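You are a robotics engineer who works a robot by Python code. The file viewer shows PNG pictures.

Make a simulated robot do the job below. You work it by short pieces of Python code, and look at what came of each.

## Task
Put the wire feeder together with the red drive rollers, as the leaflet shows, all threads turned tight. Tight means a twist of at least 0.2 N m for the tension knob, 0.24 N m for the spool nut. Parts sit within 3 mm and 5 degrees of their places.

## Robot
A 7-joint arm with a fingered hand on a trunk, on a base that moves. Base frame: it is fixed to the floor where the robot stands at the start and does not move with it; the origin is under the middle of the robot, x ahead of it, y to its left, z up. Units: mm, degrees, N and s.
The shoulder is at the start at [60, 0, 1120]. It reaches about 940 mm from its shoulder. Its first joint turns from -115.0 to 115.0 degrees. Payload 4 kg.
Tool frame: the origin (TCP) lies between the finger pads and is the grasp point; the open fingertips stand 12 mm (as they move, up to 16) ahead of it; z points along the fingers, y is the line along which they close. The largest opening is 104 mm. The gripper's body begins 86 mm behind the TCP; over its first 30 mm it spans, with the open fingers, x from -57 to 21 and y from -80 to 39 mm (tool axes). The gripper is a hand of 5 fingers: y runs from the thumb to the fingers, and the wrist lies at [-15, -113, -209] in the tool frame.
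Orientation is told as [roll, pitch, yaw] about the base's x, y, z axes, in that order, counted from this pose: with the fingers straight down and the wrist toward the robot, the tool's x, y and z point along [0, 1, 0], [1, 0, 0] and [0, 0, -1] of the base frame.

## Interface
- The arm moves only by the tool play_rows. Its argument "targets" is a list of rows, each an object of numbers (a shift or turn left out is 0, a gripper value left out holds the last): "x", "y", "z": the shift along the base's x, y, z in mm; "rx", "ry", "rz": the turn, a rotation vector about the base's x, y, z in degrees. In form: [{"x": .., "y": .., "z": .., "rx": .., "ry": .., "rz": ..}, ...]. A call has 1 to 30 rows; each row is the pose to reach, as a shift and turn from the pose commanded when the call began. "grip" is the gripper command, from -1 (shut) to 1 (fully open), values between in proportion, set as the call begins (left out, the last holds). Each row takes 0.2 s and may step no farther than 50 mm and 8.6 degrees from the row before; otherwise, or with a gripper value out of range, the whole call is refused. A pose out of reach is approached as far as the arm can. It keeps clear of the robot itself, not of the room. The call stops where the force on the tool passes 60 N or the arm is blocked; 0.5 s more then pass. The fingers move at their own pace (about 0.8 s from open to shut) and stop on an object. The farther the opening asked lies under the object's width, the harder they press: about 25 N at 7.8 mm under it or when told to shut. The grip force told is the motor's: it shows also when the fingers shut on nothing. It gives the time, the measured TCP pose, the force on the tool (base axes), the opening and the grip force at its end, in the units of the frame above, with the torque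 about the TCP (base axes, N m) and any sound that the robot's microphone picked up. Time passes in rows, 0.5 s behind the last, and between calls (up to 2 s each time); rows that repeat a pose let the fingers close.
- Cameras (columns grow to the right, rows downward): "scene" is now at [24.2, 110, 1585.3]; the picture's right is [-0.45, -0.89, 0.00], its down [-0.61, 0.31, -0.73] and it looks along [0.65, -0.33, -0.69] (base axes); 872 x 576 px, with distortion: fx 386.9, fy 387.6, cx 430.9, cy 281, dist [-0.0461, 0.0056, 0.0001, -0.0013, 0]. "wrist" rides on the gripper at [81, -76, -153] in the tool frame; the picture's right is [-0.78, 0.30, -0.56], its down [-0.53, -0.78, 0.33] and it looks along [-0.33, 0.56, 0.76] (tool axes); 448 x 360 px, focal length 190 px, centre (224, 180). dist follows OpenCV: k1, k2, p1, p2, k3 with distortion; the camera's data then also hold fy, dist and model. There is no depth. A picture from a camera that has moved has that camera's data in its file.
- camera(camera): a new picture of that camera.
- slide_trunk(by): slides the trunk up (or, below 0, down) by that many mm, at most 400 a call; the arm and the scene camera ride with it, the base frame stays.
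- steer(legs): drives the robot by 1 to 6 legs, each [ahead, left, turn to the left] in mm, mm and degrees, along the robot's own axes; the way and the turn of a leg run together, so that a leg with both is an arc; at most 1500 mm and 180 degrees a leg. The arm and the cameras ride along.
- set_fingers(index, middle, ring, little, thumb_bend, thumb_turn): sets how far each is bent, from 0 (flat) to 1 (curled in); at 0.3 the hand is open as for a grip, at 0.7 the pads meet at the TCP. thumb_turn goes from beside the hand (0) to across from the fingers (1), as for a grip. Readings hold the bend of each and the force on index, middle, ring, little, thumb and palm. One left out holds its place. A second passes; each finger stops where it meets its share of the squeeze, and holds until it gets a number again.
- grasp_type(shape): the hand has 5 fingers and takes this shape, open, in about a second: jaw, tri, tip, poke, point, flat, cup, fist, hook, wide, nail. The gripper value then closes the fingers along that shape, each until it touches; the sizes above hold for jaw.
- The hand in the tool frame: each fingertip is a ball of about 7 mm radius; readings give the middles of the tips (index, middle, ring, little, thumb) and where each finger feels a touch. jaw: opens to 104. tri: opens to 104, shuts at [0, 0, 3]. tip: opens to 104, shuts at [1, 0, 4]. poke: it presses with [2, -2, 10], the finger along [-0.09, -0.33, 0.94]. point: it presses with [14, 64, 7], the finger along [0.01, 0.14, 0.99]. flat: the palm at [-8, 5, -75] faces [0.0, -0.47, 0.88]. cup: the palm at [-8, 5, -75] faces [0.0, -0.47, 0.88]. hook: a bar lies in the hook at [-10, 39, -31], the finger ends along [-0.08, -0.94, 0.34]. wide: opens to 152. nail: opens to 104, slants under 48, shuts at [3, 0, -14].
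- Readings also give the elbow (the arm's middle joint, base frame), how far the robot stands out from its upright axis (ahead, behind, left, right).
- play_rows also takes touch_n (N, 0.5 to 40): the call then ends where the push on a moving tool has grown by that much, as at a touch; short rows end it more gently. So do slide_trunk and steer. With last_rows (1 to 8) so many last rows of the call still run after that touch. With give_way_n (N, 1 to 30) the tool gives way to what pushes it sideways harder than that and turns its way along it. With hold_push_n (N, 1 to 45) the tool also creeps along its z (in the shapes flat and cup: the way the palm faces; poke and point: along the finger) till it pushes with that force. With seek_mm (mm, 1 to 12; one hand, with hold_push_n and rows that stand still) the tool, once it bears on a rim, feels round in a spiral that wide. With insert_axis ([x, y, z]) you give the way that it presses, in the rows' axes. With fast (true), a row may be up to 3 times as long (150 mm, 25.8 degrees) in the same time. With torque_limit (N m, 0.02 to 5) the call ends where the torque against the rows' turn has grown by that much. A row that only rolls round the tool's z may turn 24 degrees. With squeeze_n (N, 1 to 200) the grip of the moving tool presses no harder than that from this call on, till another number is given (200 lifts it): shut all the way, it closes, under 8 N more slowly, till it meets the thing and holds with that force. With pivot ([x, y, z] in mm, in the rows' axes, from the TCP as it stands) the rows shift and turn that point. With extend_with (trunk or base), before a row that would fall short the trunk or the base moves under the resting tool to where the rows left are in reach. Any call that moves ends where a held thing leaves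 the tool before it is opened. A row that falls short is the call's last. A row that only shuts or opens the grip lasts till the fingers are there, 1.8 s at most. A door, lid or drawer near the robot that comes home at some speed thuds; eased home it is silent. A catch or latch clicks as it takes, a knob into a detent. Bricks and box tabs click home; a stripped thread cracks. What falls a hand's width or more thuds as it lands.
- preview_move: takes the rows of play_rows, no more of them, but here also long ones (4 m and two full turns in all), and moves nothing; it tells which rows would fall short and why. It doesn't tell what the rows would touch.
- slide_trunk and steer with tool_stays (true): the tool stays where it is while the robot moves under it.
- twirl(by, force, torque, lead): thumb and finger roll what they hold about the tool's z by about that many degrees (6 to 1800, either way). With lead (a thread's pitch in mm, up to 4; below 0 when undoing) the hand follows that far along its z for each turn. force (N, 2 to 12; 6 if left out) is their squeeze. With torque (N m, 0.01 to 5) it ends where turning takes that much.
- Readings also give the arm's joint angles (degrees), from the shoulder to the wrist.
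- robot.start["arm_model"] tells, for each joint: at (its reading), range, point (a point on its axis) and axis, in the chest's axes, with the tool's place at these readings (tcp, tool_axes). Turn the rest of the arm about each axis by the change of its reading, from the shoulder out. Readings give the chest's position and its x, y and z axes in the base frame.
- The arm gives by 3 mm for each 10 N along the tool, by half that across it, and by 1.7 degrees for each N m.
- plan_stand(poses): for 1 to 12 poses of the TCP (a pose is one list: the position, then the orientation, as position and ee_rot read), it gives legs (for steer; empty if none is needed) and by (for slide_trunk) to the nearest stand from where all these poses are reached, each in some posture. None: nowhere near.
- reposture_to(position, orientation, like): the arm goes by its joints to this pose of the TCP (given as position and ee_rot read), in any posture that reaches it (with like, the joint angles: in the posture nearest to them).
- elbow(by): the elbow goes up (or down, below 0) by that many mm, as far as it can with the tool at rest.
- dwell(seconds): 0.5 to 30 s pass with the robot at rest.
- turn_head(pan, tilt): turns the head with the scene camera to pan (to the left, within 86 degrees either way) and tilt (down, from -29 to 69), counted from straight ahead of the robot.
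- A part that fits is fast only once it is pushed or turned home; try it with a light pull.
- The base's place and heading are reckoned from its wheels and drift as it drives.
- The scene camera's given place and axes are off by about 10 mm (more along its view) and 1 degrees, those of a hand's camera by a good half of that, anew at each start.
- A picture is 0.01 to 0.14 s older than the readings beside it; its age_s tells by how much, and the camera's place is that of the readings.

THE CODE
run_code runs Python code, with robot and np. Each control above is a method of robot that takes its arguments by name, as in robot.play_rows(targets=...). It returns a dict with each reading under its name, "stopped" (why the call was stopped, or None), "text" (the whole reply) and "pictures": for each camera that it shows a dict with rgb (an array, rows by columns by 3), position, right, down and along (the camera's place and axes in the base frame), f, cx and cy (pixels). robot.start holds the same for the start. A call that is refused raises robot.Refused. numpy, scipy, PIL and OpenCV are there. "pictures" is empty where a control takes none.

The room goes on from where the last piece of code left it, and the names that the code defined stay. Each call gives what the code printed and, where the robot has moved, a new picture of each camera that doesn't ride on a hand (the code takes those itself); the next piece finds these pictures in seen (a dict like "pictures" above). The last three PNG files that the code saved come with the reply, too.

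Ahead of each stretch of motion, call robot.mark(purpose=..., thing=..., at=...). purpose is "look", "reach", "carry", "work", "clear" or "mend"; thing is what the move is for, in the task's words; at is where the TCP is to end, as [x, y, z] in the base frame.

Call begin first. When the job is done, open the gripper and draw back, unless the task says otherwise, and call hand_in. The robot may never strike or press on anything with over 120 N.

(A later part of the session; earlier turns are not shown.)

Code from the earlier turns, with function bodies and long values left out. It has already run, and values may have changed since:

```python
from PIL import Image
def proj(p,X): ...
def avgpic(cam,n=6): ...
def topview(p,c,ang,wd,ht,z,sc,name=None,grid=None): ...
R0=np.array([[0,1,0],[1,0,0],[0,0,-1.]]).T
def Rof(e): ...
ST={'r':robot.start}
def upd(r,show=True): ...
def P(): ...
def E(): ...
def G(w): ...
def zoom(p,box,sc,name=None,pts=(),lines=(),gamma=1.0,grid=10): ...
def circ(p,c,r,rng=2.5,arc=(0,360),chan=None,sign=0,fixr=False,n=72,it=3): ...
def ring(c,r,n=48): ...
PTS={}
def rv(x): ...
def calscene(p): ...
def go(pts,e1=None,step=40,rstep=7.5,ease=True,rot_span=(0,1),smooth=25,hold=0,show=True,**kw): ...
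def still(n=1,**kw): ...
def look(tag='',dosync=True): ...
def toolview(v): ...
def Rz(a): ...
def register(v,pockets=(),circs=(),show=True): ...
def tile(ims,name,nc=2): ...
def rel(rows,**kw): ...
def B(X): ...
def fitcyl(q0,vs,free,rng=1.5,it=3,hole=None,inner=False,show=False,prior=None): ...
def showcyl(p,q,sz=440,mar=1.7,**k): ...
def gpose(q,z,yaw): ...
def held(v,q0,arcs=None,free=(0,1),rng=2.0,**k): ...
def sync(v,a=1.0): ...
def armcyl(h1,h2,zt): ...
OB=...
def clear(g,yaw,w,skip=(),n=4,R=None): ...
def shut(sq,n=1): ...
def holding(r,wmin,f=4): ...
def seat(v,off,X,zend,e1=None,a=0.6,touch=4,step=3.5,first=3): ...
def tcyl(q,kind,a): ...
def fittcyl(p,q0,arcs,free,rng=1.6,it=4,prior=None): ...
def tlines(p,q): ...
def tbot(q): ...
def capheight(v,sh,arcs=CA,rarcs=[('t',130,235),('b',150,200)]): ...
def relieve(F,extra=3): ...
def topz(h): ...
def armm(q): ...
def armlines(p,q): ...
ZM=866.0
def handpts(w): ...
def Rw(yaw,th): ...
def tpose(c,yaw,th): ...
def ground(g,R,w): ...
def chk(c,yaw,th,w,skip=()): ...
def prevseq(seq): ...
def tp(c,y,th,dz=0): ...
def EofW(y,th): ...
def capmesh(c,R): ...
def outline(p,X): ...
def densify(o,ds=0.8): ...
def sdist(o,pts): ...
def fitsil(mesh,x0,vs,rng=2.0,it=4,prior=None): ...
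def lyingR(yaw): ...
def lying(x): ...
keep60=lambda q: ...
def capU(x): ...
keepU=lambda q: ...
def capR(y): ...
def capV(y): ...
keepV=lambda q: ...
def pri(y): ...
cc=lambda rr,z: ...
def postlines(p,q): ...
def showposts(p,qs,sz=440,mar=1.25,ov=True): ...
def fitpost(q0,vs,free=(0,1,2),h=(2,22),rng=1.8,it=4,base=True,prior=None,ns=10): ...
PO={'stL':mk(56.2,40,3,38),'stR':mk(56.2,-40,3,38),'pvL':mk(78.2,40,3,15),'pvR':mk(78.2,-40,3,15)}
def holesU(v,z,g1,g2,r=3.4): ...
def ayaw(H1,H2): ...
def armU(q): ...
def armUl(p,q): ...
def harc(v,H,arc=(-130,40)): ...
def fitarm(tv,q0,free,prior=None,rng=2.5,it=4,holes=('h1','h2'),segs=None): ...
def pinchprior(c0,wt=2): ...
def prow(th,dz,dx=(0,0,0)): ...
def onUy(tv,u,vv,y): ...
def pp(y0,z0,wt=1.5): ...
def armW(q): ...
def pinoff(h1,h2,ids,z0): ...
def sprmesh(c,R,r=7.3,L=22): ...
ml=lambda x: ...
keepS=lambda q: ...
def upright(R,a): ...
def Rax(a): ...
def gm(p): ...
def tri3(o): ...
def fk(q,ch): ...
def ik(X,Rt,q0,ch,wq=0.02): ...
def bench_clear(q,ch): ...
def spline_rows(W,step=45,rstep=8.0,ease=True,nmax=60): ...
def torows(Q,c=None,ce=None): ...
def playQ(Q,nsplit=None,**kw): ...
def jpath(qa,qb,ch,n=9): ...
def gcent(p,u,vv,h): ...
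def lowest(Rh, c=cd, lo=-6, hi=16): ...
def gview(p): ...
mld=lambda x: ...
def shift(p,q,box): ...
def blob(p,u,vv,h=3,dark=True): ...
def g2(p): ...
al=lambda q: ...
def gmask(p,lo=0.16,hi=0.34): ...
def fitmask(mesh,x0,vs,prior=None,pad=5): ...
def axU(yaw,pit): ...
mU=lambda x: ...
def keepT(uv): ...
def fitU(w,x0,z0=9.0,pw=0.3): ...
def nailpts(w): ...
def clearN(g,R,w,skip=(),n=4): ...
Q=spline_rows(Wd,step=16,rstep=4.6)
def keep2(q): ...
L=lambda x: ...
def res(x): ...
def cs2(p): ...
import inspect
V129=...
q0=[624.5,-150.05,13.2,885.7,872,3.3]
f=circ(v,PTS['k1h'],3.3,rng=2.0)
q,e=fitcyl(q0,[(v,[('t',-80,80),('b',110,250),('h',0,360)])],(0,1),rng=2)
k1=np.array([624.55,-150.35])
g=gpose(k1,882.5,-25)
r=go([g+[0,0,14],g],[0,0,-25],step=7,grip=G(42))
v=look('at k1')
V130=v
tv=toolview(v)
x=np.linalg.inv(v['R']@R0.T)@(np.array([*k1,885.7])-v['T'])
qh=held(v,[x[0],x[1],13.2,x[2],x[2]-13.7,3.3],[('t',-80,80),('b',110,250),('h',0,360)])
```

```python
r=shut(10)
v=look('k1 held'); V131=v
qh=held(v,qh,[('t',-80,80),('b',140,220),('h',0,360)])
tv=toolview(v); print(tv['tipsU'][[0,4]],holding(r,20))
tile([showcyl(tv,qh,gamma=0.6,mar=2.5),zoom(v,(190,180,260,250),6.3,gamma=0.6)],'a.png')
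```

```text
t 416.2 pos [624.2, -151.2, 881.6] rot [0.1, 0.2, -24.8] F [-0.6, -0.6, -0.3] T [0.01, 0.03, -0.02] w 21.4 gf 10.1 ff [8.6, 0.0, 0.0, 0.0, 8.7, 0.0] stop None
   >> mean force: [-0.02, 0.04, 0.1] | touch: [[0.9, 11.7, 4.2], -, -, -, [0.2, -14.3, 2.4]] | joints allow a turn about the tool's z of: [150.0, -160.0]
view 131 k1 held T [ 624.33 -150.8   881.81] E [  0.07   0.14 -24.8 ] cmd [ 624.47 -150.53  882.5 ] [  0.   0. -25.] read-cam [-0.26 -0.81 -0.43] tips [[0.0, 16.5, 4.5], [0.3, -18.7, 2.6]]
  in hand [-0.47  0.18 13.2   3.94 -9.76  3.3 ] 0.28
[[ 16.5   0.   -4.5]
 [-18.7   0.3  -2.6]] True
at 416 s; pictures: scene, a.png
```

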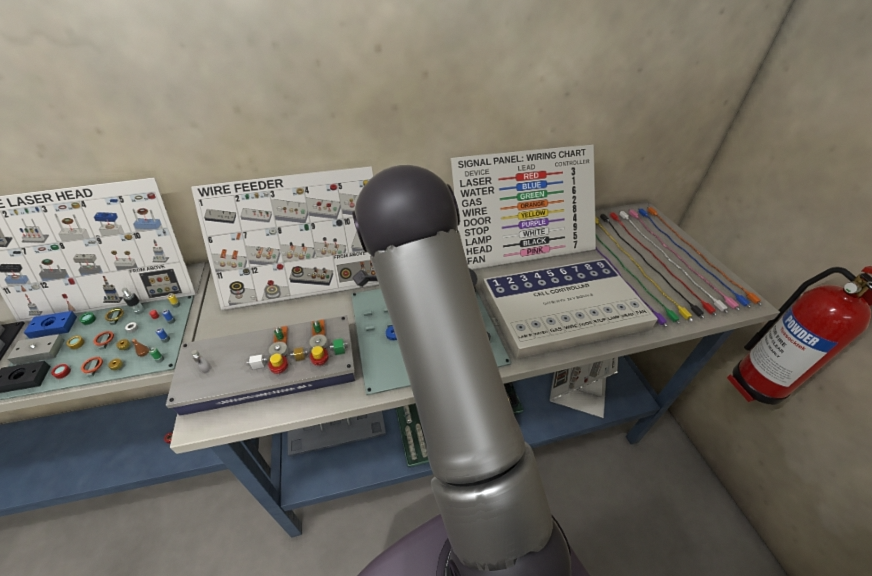

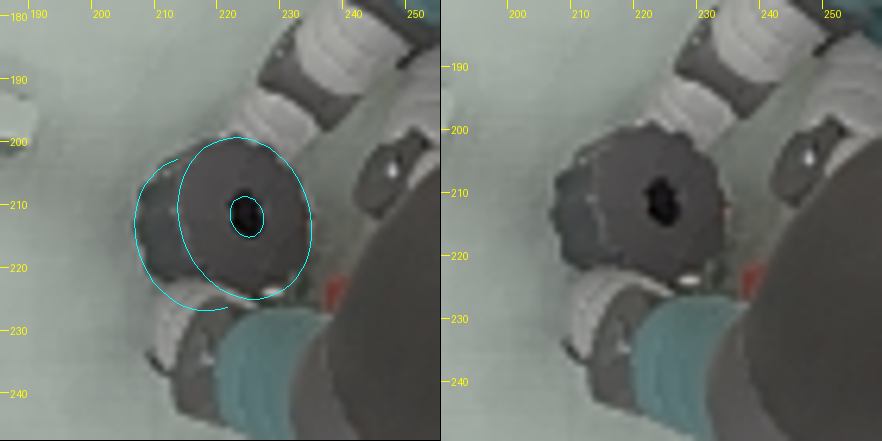

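```python
OB.pop('k1',None)
offk=np.array([-0.6,0.2,-15.8]); X=np.array([*PO['stL'][:2],PO['stL'][3]]); yw=-5
tgt=X-Rz(yw)@offk; p=ST['C']
robot.mark(purpose='carry',thing='first tension knob',at=[float(a) for a in tgt])
r=go([[p[0],p[1],935],[p[0]+2,p[1]+70,985],[tgt[0]-2,tgt[1]-70,1002],[tgt[0],tgt[1],tgt[2]+30],tgt+[0,0,14]],[0,0,yw],step=28,rot_span=(0.14,0.85))
print(holding(r,18))
v=look('k1 over stL'); V132=v
register(v)
qh=held(v,qh,[('t',-80,80),('b',140,220),('h',0,360)])
zoom(v,(0,0,448,360),2.2,'a.png',grid=50)
tile([showposts(v,[PO['stL']],mar=1.6),showcyl(toolview(v),qh,gamma=0.6,mar=2.5)],'b.png')
```

```text
t 418.2 pos [624.9, -114.4, 961.5] rot [-0.1, 0.0, -22.0] F [0.0, -0.5, -0.6] T [-0.01, 0.0, 0.0] w 2.2 gf 0.1 ff [0.0, 0.0, 0.0, 0.0, 0.1, 0.1] stop stopped in row 8: the held thing left the tool; the commanded pose is now the measured one
   >> joints allow a turn about the tool's z of: [140.0, -160.0] | stopped in row 8: the held thing left the tool; the commanded pose is now the measured one
False
view 132 k1 over stL T [ 625.3  -113.89  960.55] E [ -0.16  -0.05 -21.94] cmd [ 624.9 -114.4  961.5] [ -0.1   0.  -22. ] read-cam [-0.79 -1.02  1.91] tips [[1.6, 9.5, 5.1], [0.4, -10.2, 3.2]]
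  using ['mBL', 'pBR']
  pnp T [ 625.09 -113.58  959.9 ] E [ -0.22  -0.06 -21.89] T-cmd [ 0.19  0.82 -1.6 ] res [0.0, -0.0, -0.0, 0.2]
  in hand [-3.13 -0.41 13.2   3.94 -9.76  3.3 ] 0.41
at 419 s; pictures: scene, a.png, b.png
```

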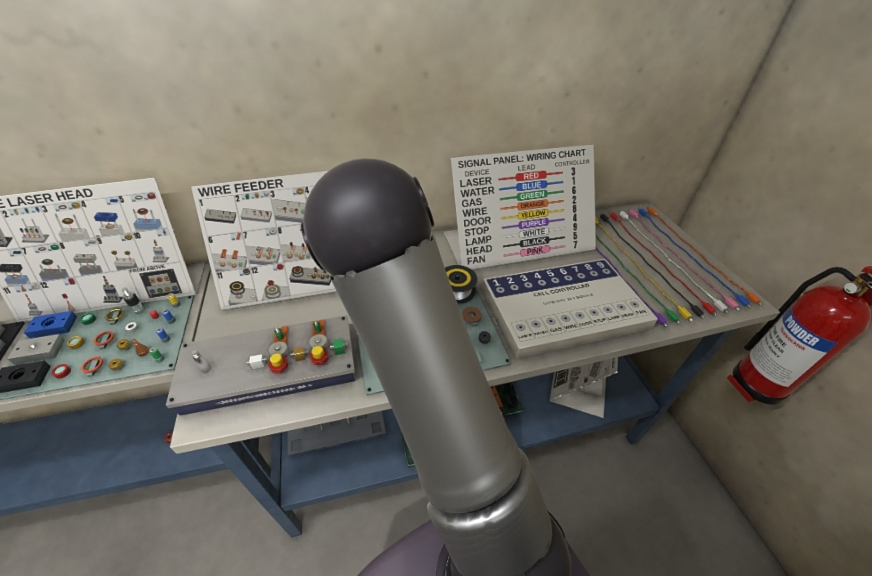

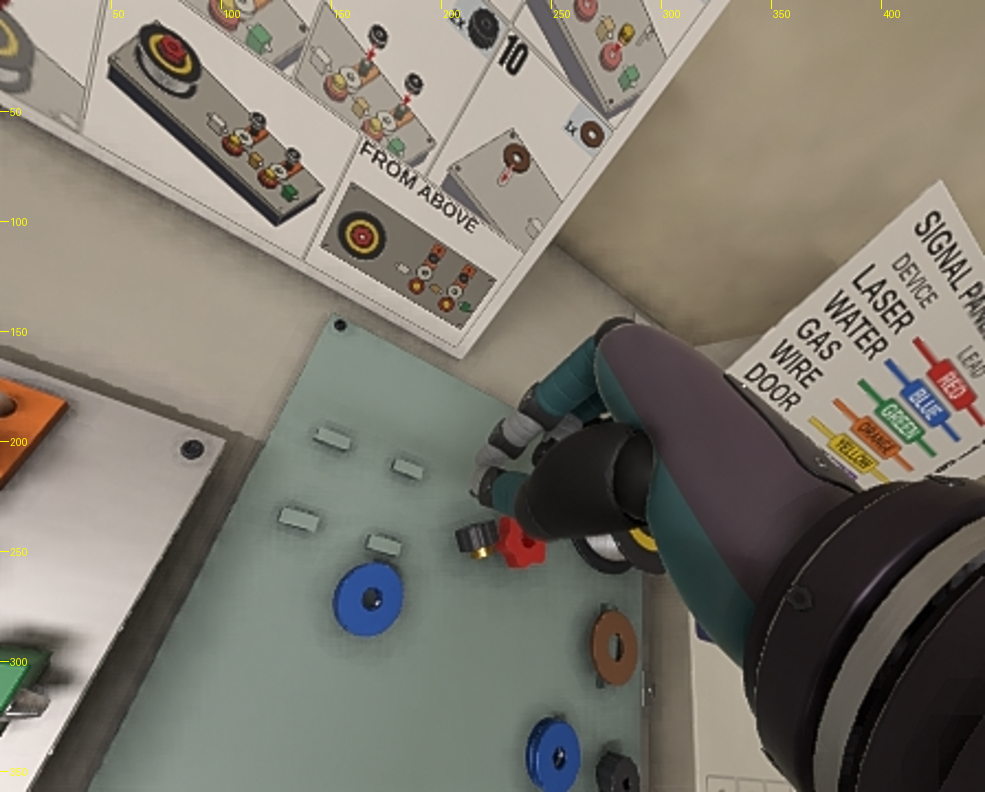

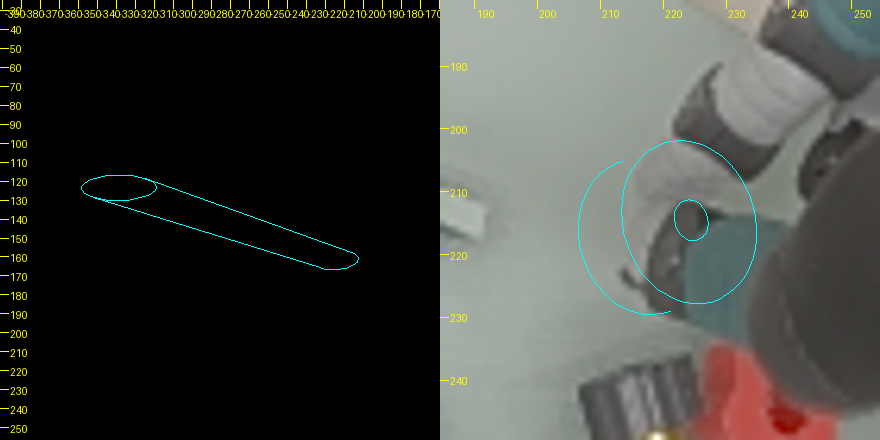

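```python
v=V132
v2=look('k1 fallen'); V133=v2; register(v2,circs=[('blue1',17.6),('k2h',3.3)])
v=v2
zoom(v,(195,222,255,272),16,'a.png',gamma=0.7)
Image.fromarray(topview(v,(610,-165),0,120,120,879,7)).save('b.png')
print(OB['nut'],OB['ribs'][:3])
```

```text
view 133 k1 fallen T [ 625.3  -113.89  960.55] E [ -0.16  -0.05 -21.94] cmd [ 624.9 -114.4  961.5] [ -0.1   0.  -22. ] read-cam [-0.79 -1.02  1.91] tips [[1.6, 9.5, 5.1], [0.4, -10.2, 3.2]]
  using ['mBL', 'pBR', 'blue1']
  pnp T [ 625.07 -113.64  960.05] E [ -0.23  -0.06 -21.88] T-cmd [ 0.17  0.76 -1.45] res [-0.0, -0.0, -0.1, 0.1, 0.2, 0.0]
[(602.1, -189.6, 20.3, 887.2)] [(np.float64(640.0849084733234), np.float64(-114.30055451779934), 5, np.float64(872.6205340087002)), (np.float64(641.5618282314973), np.float64(-108.48516905955881), 5, np.float64(872.6205340087002)), (np.float64(643.0387479896713), np.float64(-102.66978360131829), 5, np.float64(872.6205340087002))]
at 419 s; pictures: a.png, b.png
```

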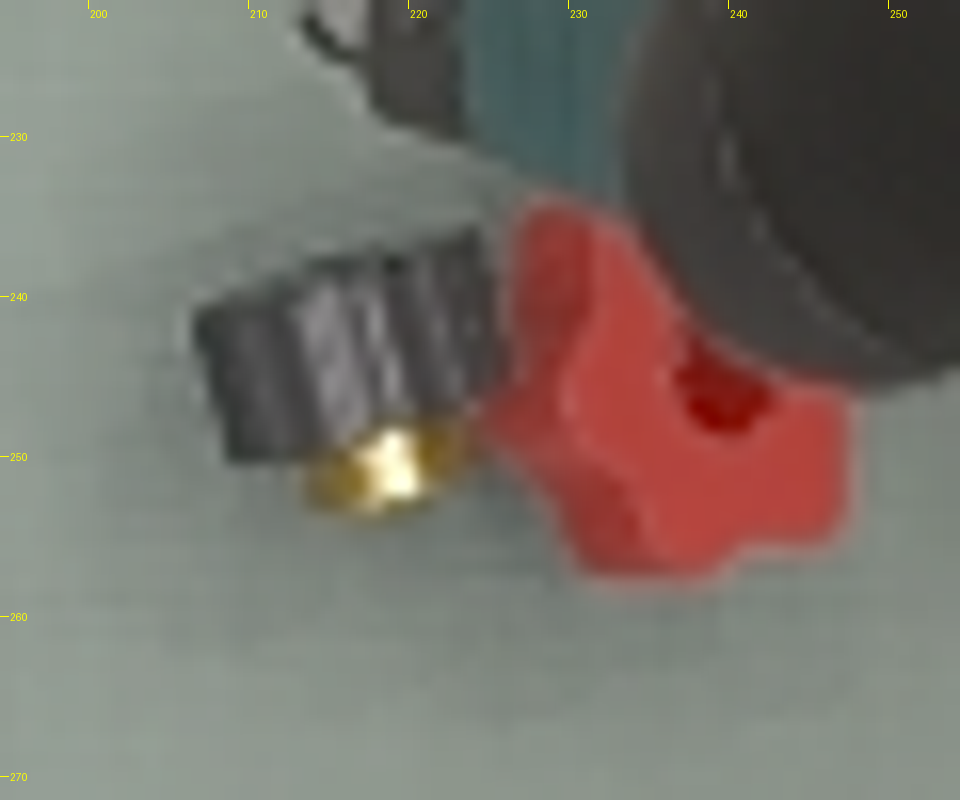

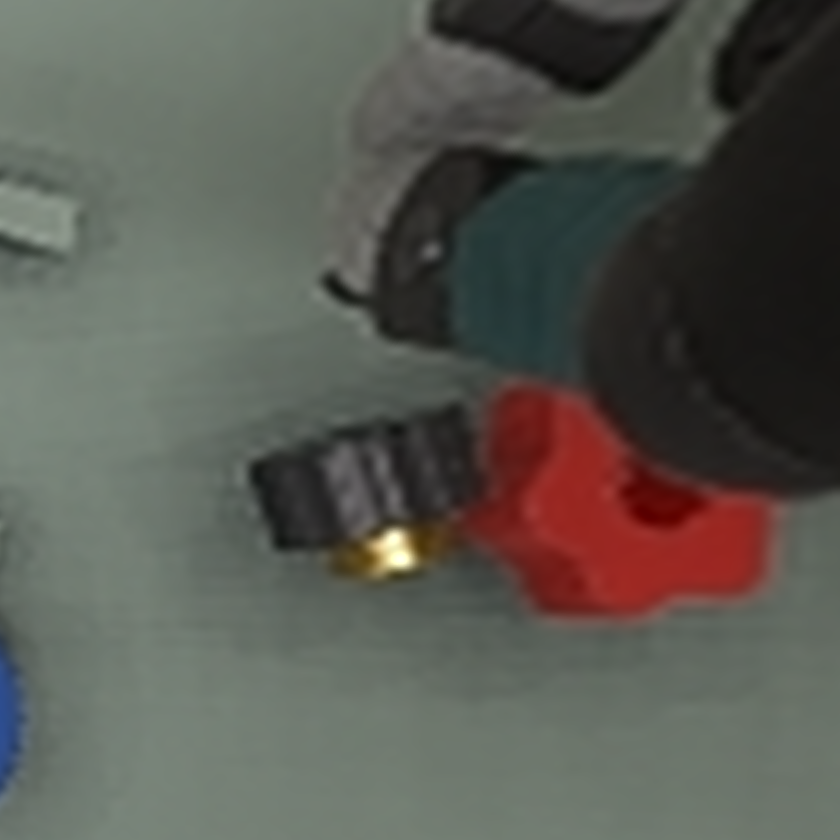

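```python
def kpts(c,up,R=13.1,s0=-6.85,s1=6.85,n=24):
    up=np.array(up,float); up/=np.linalg.norm(up); a=np.cross(up,[0.01,0.02,1]); a/=np.linalg.norm(a); b=np.cross(up,a)
    t=np.linspace(0,2*np.pi,n,endpoint=False); ringp=R*(np.cos(t)[:,None]*a+np.sin(t)[:,None]*b)
    return np.vstack([np.array(c)+s0*up+ringp,np.array(c)+s1*up+ringp])
def azv(az,el=0): return np.array([np.cos(np.radians(az))*np.cos(np.radians(el)),np.sin(np.radians(az))*np.cos(np.radians(el)),np.sin(np.radians(el))])
def klines(v,c,up):
    o=[]
    for X in (kpts(c,up),kpts(c,up,8,-12.85,-6.85)):
        for h in (X[:24],X[24:]): o.append(proj(v,np.vstack([h,h[:1]])))
    return o
mesh=lambda x:kpts([x[0],x[1],878.8],azv(x[2]))
keep=lambda q:~(((q[:,0]>213)&(q[:,1]>246))|(q[:,0]>225.5))
xk,e=fitsil(mesh,[601,-157.5,14],[(v,keep)],rng=2.0); print(xk,e)
zoom(v,(195,222,255,272),16,'a.png',gamma=0.7,lines=klines(v,[xk[0],xk[1],878.8],azv(xk[2]))+[proj(v,ring([602.1,-189.6,887],20.3)),proj(v,ring([602.1,-189.6,887],6.35))])
ck=np.array([xk[0],xk[1],878.8]); mid=ck-3*azv(xk[2])
for w in (30,34): print(clear(gpose(mid,882,xk[2]),xk[2],w))
```

```text
[ 601.56 -157.16   17.59] 0.2
[(6.4, 'nut', 'thumb'), (27.7, 'ribs', 'index'), (48.5, 'blue1', 'thumb'), (48.7, 'spool', 'little')]
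[(7.3, 'nut', 'thumb'), (27.1, 'ribs', 'index'), (48.7, 'spool', 'little'), (48.9, 'blue1', 'thumb')]
at 419 s; pictures: a.png
```

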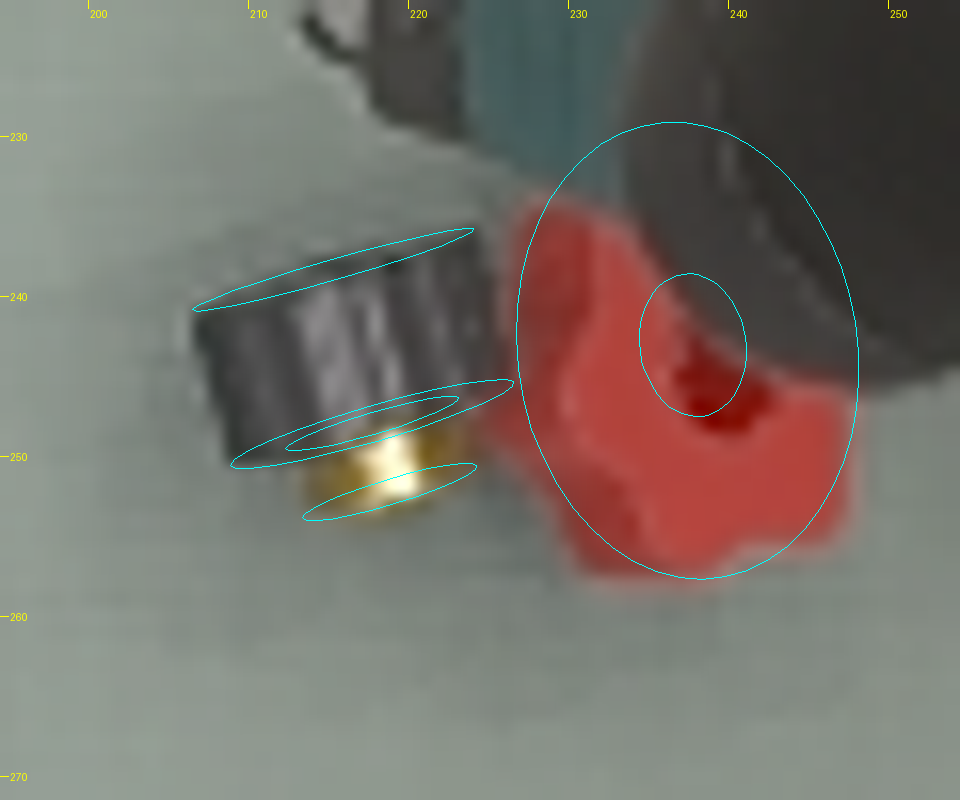

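```python
ya=17.0; g=gpose(mid,882.5,ya); sync(v,0.6)
robot.mark(purpose='mend',thing='first tension knob',at=[float(a) for a in g])
r=go([[g[0]+2,g[1]+4,925],g+[0,0,18],g],[0,0,ya],step=14,rot_span=(0,0.65),grip=G(35))
v=look('at fallen k1'); V134=v
register(v,circs=[('blue1',17.6),('k2h',3.3)])
print('mid in U',np.linalg.inv(v['R']@R0.T)@(mid-v['T']))
zoom(v,(185,170,265,250),11,'a.png',gamma=0.7,lines=klines(v,ck,azv(xk[2])))
```

```text
t 421.6 pos [600.2, -158.7, 882.2] rot [0.0, -0.1, 16.7] F [-0.4, 0.5, -0.1] T [0.0, 0.0, 0.01] w 32.7 gf 0.1 ff [0.0, 0.1, 0.1, 0.0, 0.0, 0.1] stop None
   >> joints allow a turn about the tool's z of: [210.0, -150.0]
view 134 at fallen k1 T [ 599.59 -158.65  881.8 ] E [ 0.02 -0.17 16.79] cmd [ 598.76 -158.26  882.5 ] [ 0.  0. 17.] read-cam [ 1.22 -0.1   0.81] tips [[0.6, 23.6, 4.0], [0.1, -26.5, 3.6]]
  using ['blue1']
  pnp T [ 599.3  -158.43  881.55] E [ 0.04 -0.23 16.85] T-cmd [ 0.54 -0.17 -0.95] res [-0.0, 0.0]
mid in U [-0.48  0.52 -2.75]
at 422 s; pictures: scene, a.png
```

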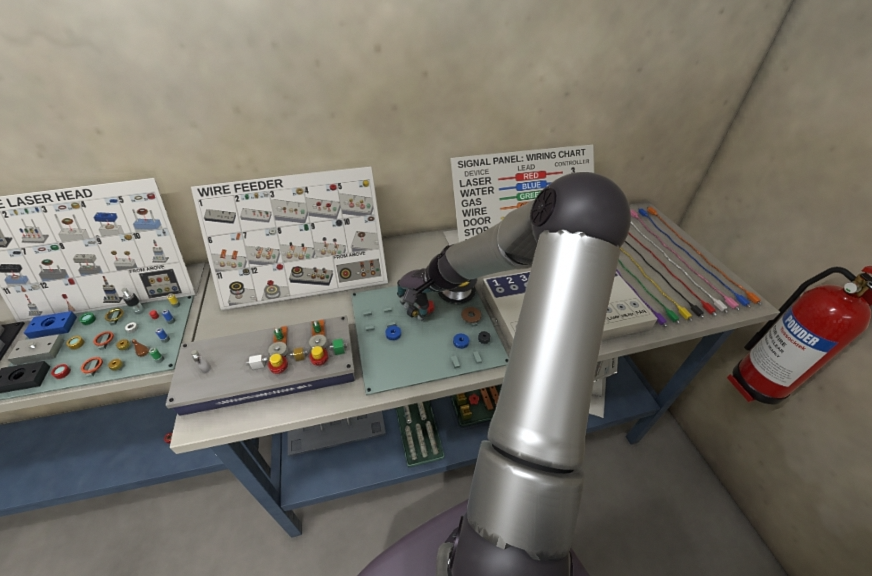

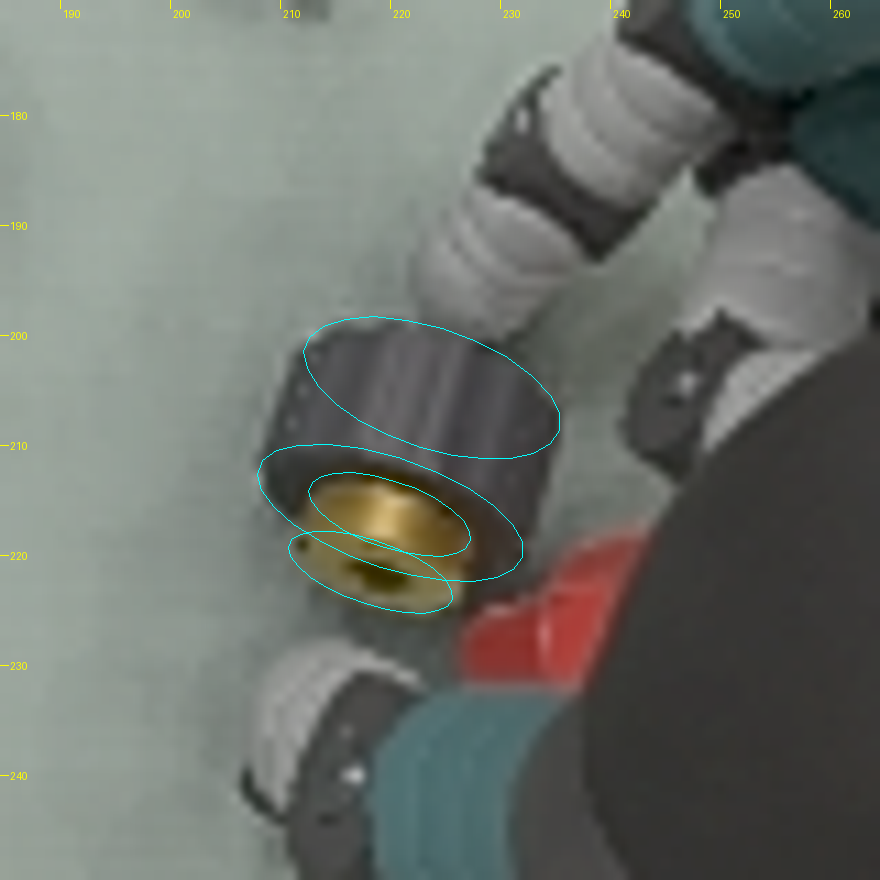

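```python
ims=[]
for w in (V134,V133,V130,V129):
    uv=proj(w,[602.1,-189.6,880])[0]
    ims.append(zoom(w,(uv[0]-32,uv[1]-32,int(uv[0]-32)+64,int(uv[1]-32)+64),7,gamma=0.7,lines=[proj(w,ring([602.1,-189.6,887],20.3)),proj(w,ring([602.1,-189.6,875],20.3)),proj(w,ring([602.1,-189.6,887],6.35))]))
tile(ims,'a.png')
s=calscene(avgpic('scene')); uv=proj(s,[602.1,-180,880])[0]
zoom(s,(uv[0]-30,uv[1]-30,int(uv[0]-30)+60,int(uv[1]-30)+60),12,'b.png',lines=[proj(s,ring([602.1,-189.6,887],20.3))])
```

```text
at 422 s; pictures: a.png, b.png
```

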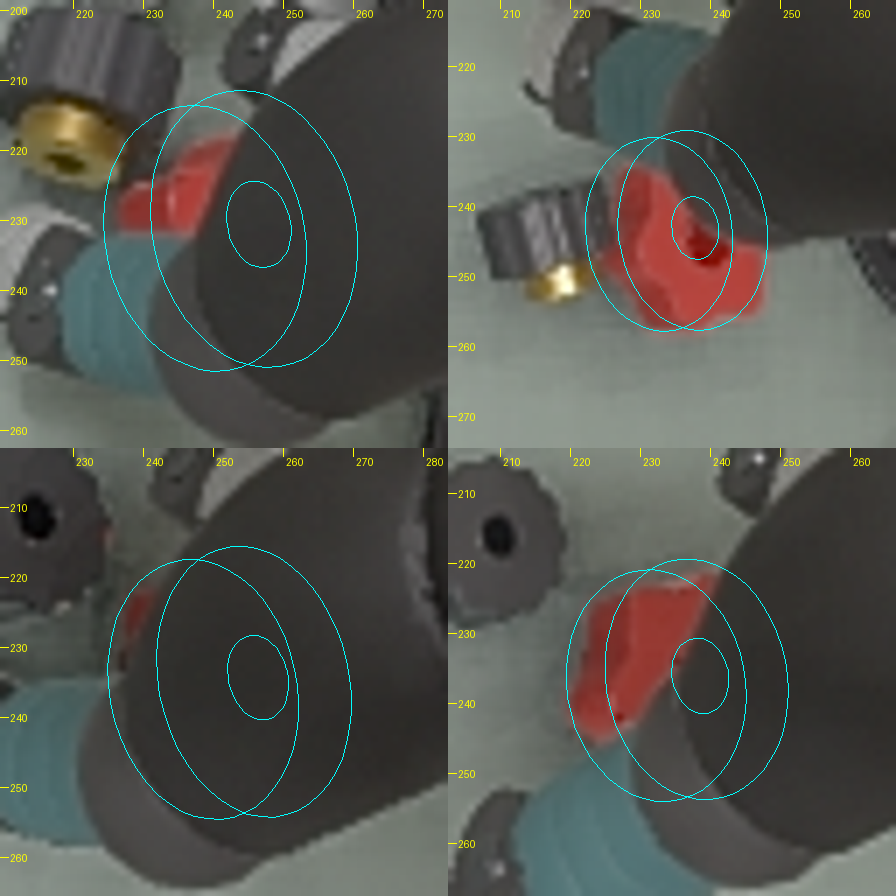

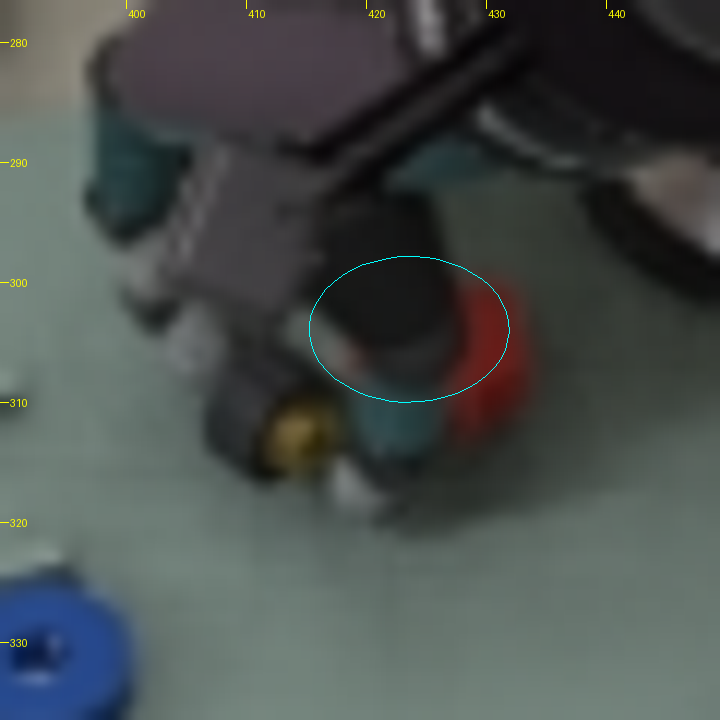

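```python
OB['nut']=[(600.0,-192.0,20.5,887.2)]
def clearT(g,R,w,skip=(),n=4):
    res={}
    for nm,p,r in handpts(w):
        X=np.array(g)+R@p; b=B(X)
        d=np.linalg.norm([max(0,-54-b[0],b[0]-94),max(0,-104-b[1],b[1]-250),max(0,b[2])])-r
        if d<res.get('plate',(99,))[0]: res['plate']=(round(float(d),1),nm)
        if np.linalg.norm(p[1:])>14:
            d=X[2]-r-ZM
            if d<res.get('bench',(99,))[0]: res['bench']=(round(float(d),1),nm)
        for k,cs_ in OB.items():
            if k in skip or k=='plate': continue
            for (x,y,rr,zt) in cs_:
                d=np.hypot(max(0,np.hypot(X[0]-x,X[1]-y)-rr),max(0,X[2]-zt))-r
                if d<res.get(k,(99,))[0]: res[k]=(round(float(d),1),nm)
    return sorted([(v_[0],k,v_[1]) for k,v_ in res.items()])[:n]
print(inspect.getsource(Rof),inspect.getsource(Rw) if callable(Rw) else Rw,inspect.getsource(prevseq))
for c in [(545,-150),(535,-145)]:
  for yw in (-35,-50):
    for ro,w in ((-28,42),(10,22),(45,22),(50,36)):
        R=Rz(yw)@rv([ro,0,0]); gg=np.array([*c,879.0])-R@np.array([0,0,-3.5])
        print(c,yw,ro,clearT(gg,R,w))
```

```text
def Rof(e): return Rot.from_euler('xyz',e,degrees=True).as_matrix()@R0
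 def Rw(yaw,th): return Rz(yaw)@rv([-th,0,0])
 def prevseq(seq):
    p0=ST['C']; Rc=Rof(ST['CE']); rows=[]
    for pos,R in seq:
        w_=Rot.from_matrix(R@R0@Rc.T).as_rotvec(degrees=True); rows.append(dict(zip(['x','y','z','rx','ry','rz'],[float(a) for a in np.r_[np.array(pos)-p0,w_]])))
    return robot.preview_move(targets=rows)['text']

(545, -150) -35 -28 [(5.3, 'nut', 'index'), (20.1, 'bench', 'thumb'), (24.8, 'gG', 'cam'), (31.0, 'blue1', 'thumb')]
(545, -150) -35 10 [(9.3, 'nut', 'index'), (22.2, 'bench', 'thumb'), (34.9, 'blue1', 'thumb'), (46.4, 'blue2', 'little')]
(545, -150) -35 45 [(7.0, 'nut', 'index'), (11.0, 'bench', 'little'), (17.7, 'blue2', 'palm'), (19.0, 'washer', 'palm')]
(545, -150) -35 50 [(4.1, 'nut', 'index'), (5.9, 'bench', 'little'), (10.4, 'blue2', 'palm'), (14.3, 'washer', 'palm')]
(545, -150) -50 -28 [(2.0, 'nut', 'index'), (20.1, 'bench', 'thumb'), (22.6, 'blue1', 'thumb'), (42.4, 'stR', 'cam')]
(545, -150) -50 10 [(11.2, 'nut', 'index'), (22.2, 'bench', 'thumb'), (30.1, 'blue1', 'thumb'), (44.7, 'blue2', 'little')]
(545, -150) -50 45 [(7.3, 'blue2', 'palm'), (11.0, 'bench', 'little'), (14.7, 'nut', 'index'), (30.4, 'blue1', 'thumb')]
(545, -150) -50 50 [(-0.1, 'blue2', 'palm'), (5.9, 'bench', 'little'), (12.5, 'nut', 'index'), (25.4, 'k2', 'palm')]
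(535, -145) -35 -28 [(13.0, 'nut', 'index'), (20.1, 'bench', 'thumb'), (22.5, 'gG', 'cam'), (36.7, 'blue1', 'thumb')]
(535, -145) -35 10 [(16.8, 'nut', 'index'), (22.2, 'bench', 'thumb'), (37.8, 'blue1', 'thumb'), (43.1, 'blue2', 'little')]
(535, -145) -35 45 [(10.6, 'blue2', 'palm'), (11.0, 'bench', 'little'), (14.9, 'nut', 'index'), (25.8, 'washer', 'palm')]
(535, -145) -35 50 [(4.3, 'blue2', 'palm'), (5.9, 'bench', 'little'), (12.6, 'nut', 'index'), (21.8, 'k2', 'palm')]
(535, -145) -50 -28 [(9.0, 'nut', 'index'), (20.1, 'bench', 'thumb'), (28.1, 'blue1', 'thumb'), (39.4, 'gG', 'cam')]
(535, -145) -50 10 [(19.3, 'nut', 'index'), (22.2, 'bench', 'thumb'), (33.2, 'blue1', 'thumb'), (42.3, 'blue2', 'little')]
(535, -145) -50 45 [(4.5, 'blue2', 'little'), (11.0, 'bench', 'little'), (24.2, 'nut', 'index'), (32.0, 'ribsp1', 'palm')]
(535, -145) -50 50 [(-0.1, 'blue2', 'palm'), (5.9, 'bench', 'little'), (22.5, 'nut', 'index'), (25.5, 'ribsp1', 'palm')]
at 422 s; pictures: none, as the robot has not moved
```

```python
r=shut(5)
print(holding(r,12,3))
if holding(r,12,3):
    c2=np.array([535,-142,878.8]); az2=55; m2=c2-3*azv(az2); g2=gpose(m2,882.8,az2); p=ST['C'].copy()
    robot.mark(purpose='mend',thing='first tension knob',at=[float(a) for a in g2])
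    r=go([[p[0]-3,p[1]+5,p[2]+6],[572,-147,891],[g2[0]+3,g2[1],888],g2],[0,0,az2],step=12,smooth=6,rot_span=(0.15,0.92))
    v=look('k1 moved'); V135=v
    register(v,circs=[('blue1',17.6),('k2h',3.3)])
    zoom(v,(185,170,265,250),11,'a.png',gamma=0.7,lines=klines(v,c2,azv(az2)))
```

```text
t 423.2 pos [600.2, -158.7, 882.2] rot [0.0, -0.1, 16.7] F [-1.1, 0.0, 0.1] T [-0.01, -0.01, -0.03] w 13.1 gf 4.7 ff [4.7, 0.0, 0.1, 0.0, 5.1, 0.1] stop None
   >> mean force: [0.06, 0.23, -0.06] | touch: [[0.0, 7.3, 3.8], -, -, -, [0.0, -13.1, 2.4]] | joints allow a turn about the tool's z of: [210.0, -150.0]
True
t 426.3 pos [532.5, -144.5, 883.0] rot [0.0, 0.2, 54.7] F [0.0, 0.2, -0.9] T [0.0, -0.03, 0.01] w 12.6 gf 5.0 ff [4.6, 0.0, 0.1, 0.0, 4.9, 0.1] stop None
   >> touch: [[0.2, 8.0, 3.2], -, -, -, [0.7, -12.6, 2.2]] | joints allow a turn about the tool's z of: [360.0, -130.0]
view 135 k1 moved T [ 533.18 -144.83  883.14] E [ 0.03  0.13 54.73] cmd [ 533.44 -144.57  882.8 ] [ 0.  0. 55.] read-cam [-1.35  0.66 -0.29] tips [[1.5, 12.8, 4.3], [0.3, -16.7, 3.3]]
  using ['mFL', 'blue1']
  pnp T [ 532.59 -145.21  882.95] E [ 0.08  0.12 54.79] T-cmd [-0.85 -0.64  0.15] res [-0.5, -0.0, 0.0, 0.2]
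at 426 s; pictures: scene, a.png
```

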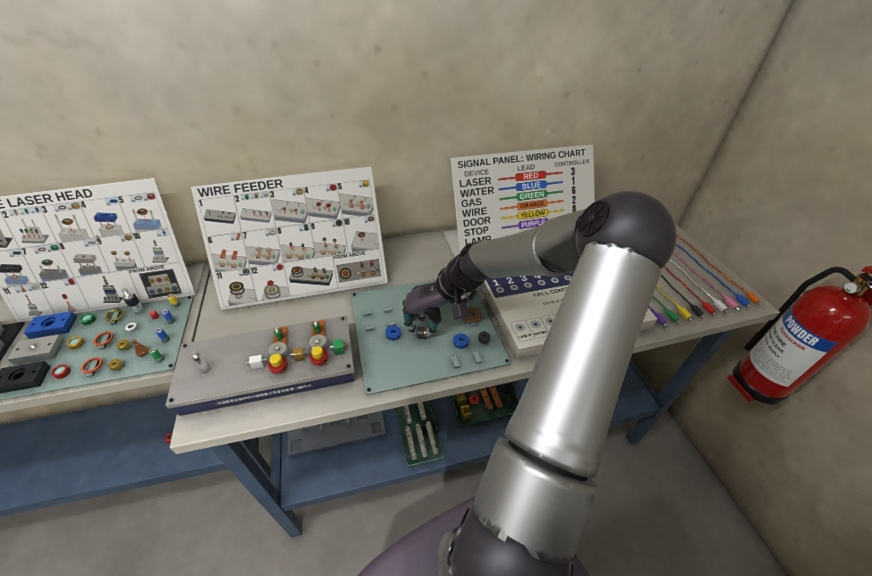

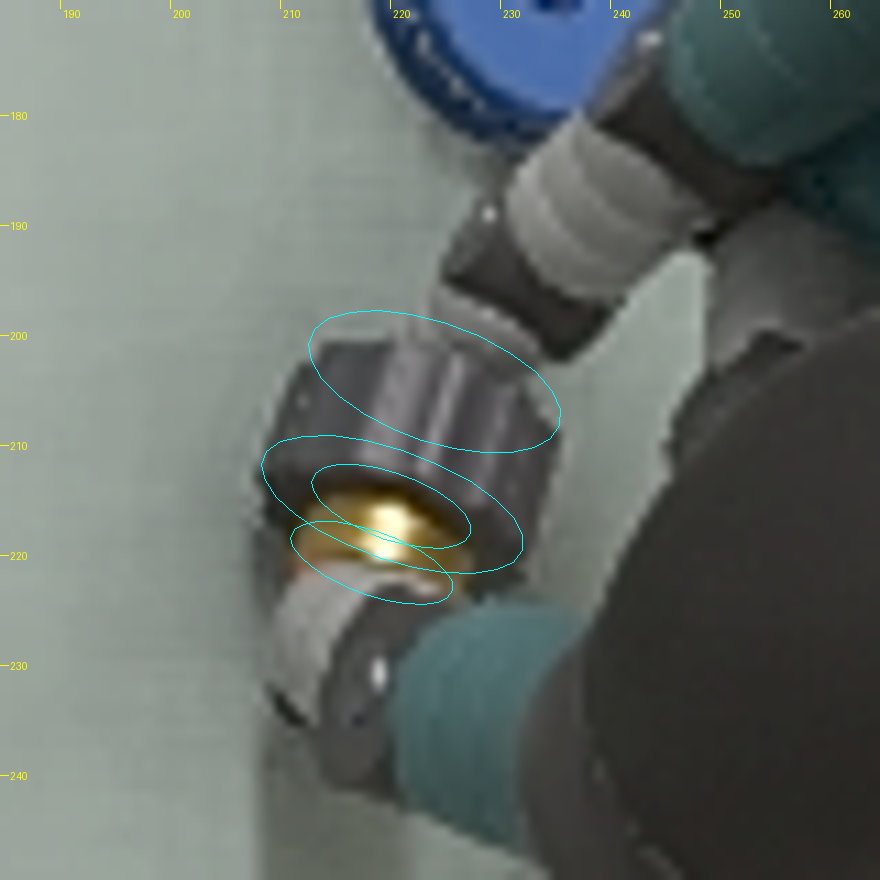

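```python
c2=np.array([535,-142,878.8])-1.8*azv(55)
def lean_pose(c,yw,ro,back=0):
    R=Rz(yw)@rv([ro,0,0]); return np.array(c)-R@np.array([-0.6,0.2,-3.5-back])
p=ST['C'].copy(); h=lean_pose(c2,-35,-28,9)
print(prevseq([(h,Rz(-35)@rv([-28,0,0])),(lean_pose(c2,-35,46),Rz(-35)@rv([46,0,0]))]))
robot.mark(purpose='mend',thing='first tension knob',at=[float(a) for a in lean_pose(c2,-35,-28)])
W=[(None,ST['CE']),(p+[0,0,9],[0,0,48]),(0.5*(p+h)+[0,0,11],[-8,0,8]),(h,[-28,0,-35])]
Q=spline_rows(W,step=20,rstep=8); print(len(Q))
rows=[dict(x=0,y=0,z=0)]*2+torows(Q)
r=upd(robot.play_rows(targets=rows,grip=G(46)))
if r['stopped']: ST['C']=P(); ST['CE']=E()
else: ST['C']=Q[-1,:3].copy(); ST['CE']=Q[-1,3:].copy()
v=look('k1 lying, leaned'); V136=v
register(v,circs=[('blue1',17.6),('k2h',3.3)])
zoom(v,(180,170,260,250),11,'a.png',gamma=0.7,lines=klines(v,c2,azv(55)))
```

```text
every row is in reach
fingertips at the last pose, as now bent (base frame): [[545.0, -150.0, 880.0], [505.0, -183.0, 916.0], [492.0, -194.0, 908.0], [486.0, -203.0, 904.0], [521.0, -134.0, 880.0]]
15
t 431.9 pos [539.6, -137.5, 890.1] rot [-28.3, 0.0, -34.8] F [0.1, 0.1, 0.3] T [-0.01, 0.04, -0.01] w 44.7 gf 0.2 ff [0.1, 0.0, 0.0, 0.1, 0.0, 0.0] stop None
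   >> joints allow a turn about the tool's z of: [310.0, -50.0]
view 136 k1 lying, leaned T [ 539.13 -137.81  889.37] E [-28.22  -0.04 -34.83] cmd [ 537.72 -139.16  889.93] [-28.   0. -35.] read-cam [0.94 0.61 1.47] tips [[0.2, 29.9, 3.7], [0.5, -32.2, 2.4]]
  using ['blue1']
  pnp T [ 538.73 -138.57  889.42] E [-28.18  -0.09 -34.85] T-cmd [ 1.01  0.59 -0.51] res [0.2, 0.0]
at 432 s; pictures: scene, a.png
```

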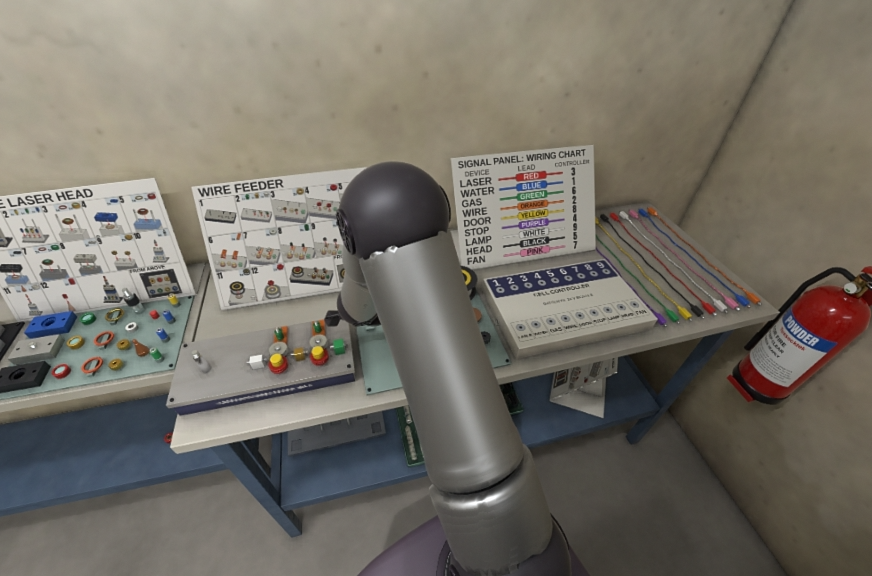

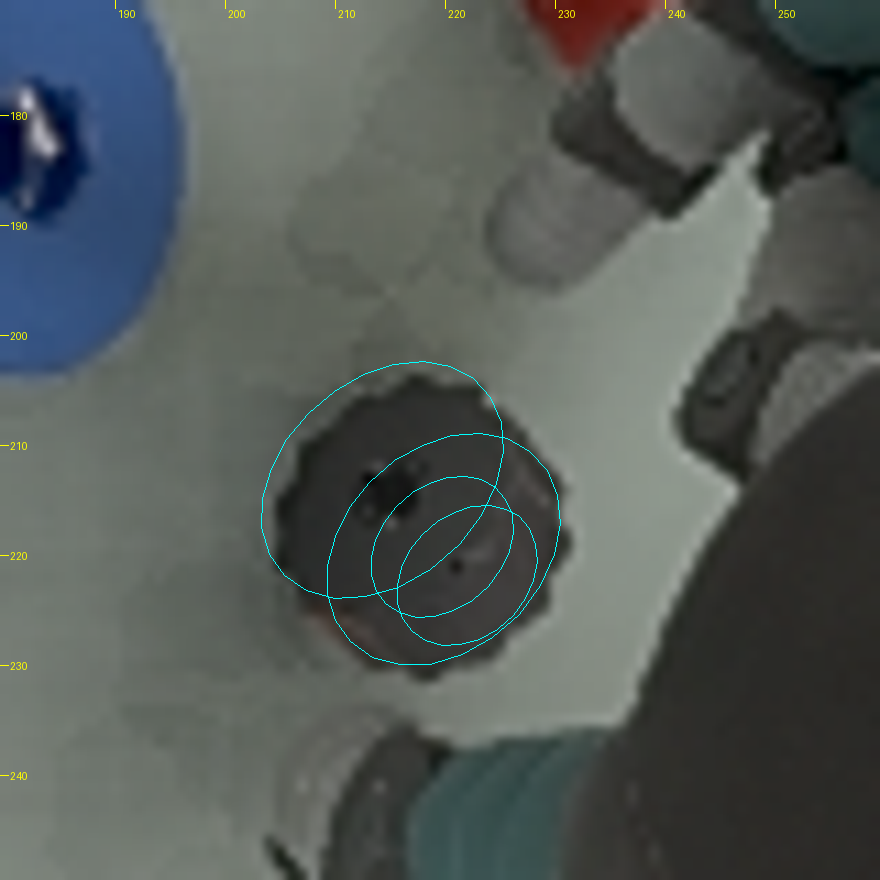

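```python
v=V136
mesh=lambda x:kpts([x[0],x[1],878.9],azv(x[2]),R=13.1)
xk,e=fitsil(mesh,[*(c2[:2]-2*azv(55)[:2]),55],[(v,lambda q:q[:,0]>0)],rng=2.0,prior=lambda y:(y[2]-55)/6); print(xk,e)
c2=np.array([xk[0],xk[1],878.9]); az2=xk[2]
im1=zoom(v,(195,195,240,240),10,gamma=0.6,lines=klines(v,c2,azv(az2))+[proj(v,[c2+6.85*azv(az2),c2+6.95*azv(az2)])])
yw2=float(np.clip(az2-90,-40,-30))
g=lean_pose(c2+[0,0,-0.2],yw2,-28); sync(v,0.6)
r=go([g],[-28,0,yw2],step=3.5,grip=G(36))
v=look('k1 lying, at pinch'); V137=v
register(v,circs=[('blue1',17.6)])
xk2,e=fitsil(mesh,xk,[(v,lambda q:q[:,0]>0)],rng=1.5,prior=lambda y:(y[2]-az2)/3); print(xk2,e)
tw=np.array([v['T']+v['R']@t for t in v['tips'][[0,4]]]); print('tips world',tw,'mid-c',tw.mean(0)-c2, 'along axis',(tw.mean(0)-c2)@azv(az2))
tile([im1,zoom(v,(195,190,245,240),9,gamma=0.6,lines=klines(v,c2,azv(az2)))],'a.png')
```

```text
[ 532.28 -145.16   51.63] 0.29
t 433.2 pos [534.1, -145.1, 882.4] rot [-27.9, 0.1, -38.6] F [0.0, 0.6, -0.1] T [-0.01, -0.01, 0.01] w 36.8 gf 0.0 ff [0.0, 0.0, 0.1, 0.1, 0.0, 0.0] stop None
   >> joints allow a turn about the tool's z of: [310.0, -50.0]
view 137 k1 lying, at pinch T [ 533.18 -144.88  882.29] E [-27.88   0.05 -38.55] cmd [ 533.66 -144.38  881.88] [-28.     0.   -38.37] read-cam [ 1.84 -0.44  0.22] tips [[0.1, 24.1, 4.1], [-0.3, -27.1, 2.8]]
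  using ['blue1']
  pnp T [ 533.02 -145.13  882.64] E [-27.87  -0.01 -38.51] T-cmd [-0.63 -0.75  0.75] res [0.1, -0.1]
[ 531.87 -145.55   51.52] 0.31
tips world [[ 550.74 -161.57  878.97]
 [ 510.83 -129.49  880.29]] mid-c [-1.49 -0.37  0.73] along axis -1.213496640179791
at 433 s; pictures: scene, a.png
```

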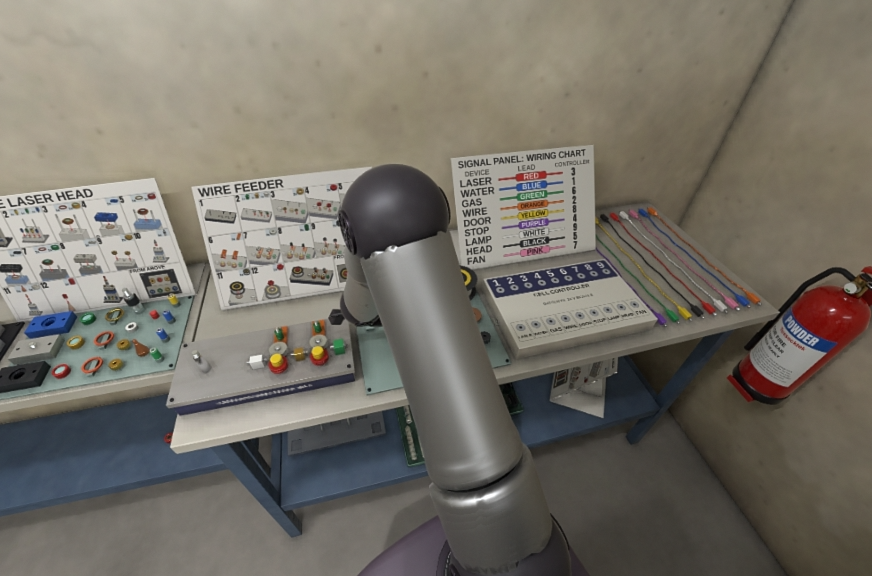

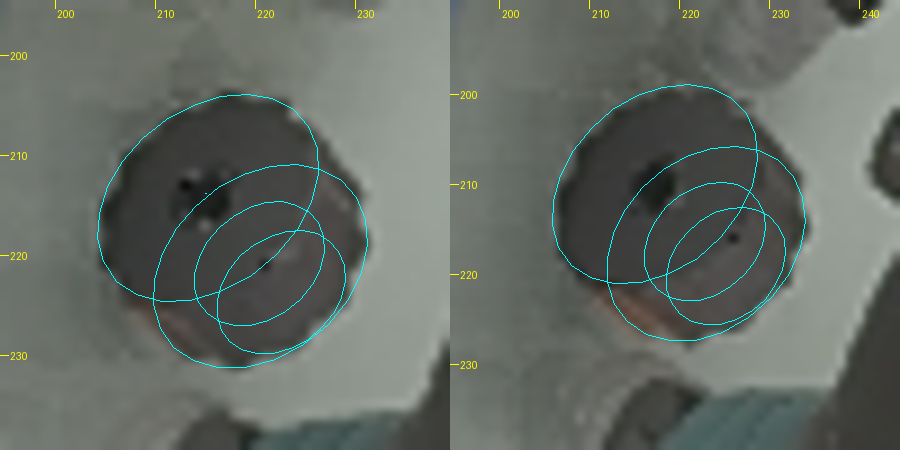

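```python
c2=np.array([xk2[0],xk2[1],878.9])
dc=np.array([0.4,0.5,-1.0])
rel([dc,dc,dc],grip=-1,squeeze_n=4)
r=ST['r']
if r['gripper_force']<2.4: r=still(3,grip=-1,squeeze_n=4)
print(holding(r,18,2.5))
if holding(r,18,2.5):
    R1=Rz(yw2)@rv([-28,0,0]); pin=np.array([-0.6,0.2,-3.5]); c0=ST['C']+R1@pin
    ts=np.array([0.0,0.04,0.11,0.2,0.3,0.4,0.5,0.6,0.7,0.8,0.89,0.96,1.0])
    hs=np.array([2.5,4,5,5.5,6,6,6,6,5.5,5,4.2,3.4,3.0])
    Q=np.array([np.r_[c0+[0,0,h]-Rz(yw2)@rv([-28+75*t,0,0])@pin,-28+75*t,0,yw2] for t,h in zip(ts,hs)])
    r=playQ(Q)
    v=look('k1 stood'); V138=v
    register(v,circs=[('blue1',17.6)])
    tw=np.array([v['T']+v['R']@t for t in v['tips'][[0,4]]]); print(tw)
    zoom(v,(180,170,260,250),11,'a.png',gamma=0.6,lines=klines(v,tw.mean(0),azv(az2,75)))
```

```text
t 434.3 pos [533.4, -144.8, 882.9] rot [-27.9, 0.1, -38.6] F [-0.3, -0.1, 0.8] T [0.02, 0.01, 0.04] w 23.4 gf 4.0 ff [2.9, 0.0, 0.0, 0.1, 3.0, 0.1] stop None
   >> mean force: [-0.08, 0.41, 0.74] | touch: [[-1.0, 12.1, 3.0], -, -, -, [1.3, -14.1, 3.0]] | joints allow a turn about the tool's z of: [310.0, -50.0]
True
t 438.5 pos [530.4, -147.2, 884.2] rot [47.3, 0.2, -38.5] F [-0.2, -0.5, -0.9] T [0.02, 0.01, -0.01] w 24.4 gf 4.0 ff [3.6, 0.1, 0.1, 0.1, 3.6, 0.0] stop None
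   >> touch: [[-0.2, 13.8, 3.1], -, -, -, [0.3, -13.8, 4.1]] | joints allow a turn about the tool's z of: [40.0, -50.0]
view 138 k1 stood T [ 530.38 -146.7   884.36] E [ 47.36   0.19 -38.49] cmd [ 531.47 -147.15  882.94] [ 47.     0.   -38.37] read-cam [ 0.04 -0.99 -0.32] tips [[-0.1, 17.2, 4.1], [-1.0, -20.2, 3.7]]
  using ['blue1']
  pnp T [ 530.78 -146.48  884.73] E [ 47.41   0.17 -38.5 ] T-cmd [-0.69  0.67  1.78] res [0.0, -0.1]
[[ 546.08 -154.87  881.83]
 [ 516.24 -132.3   881.55]]
at 438 s; pictures: scene, a.png
```

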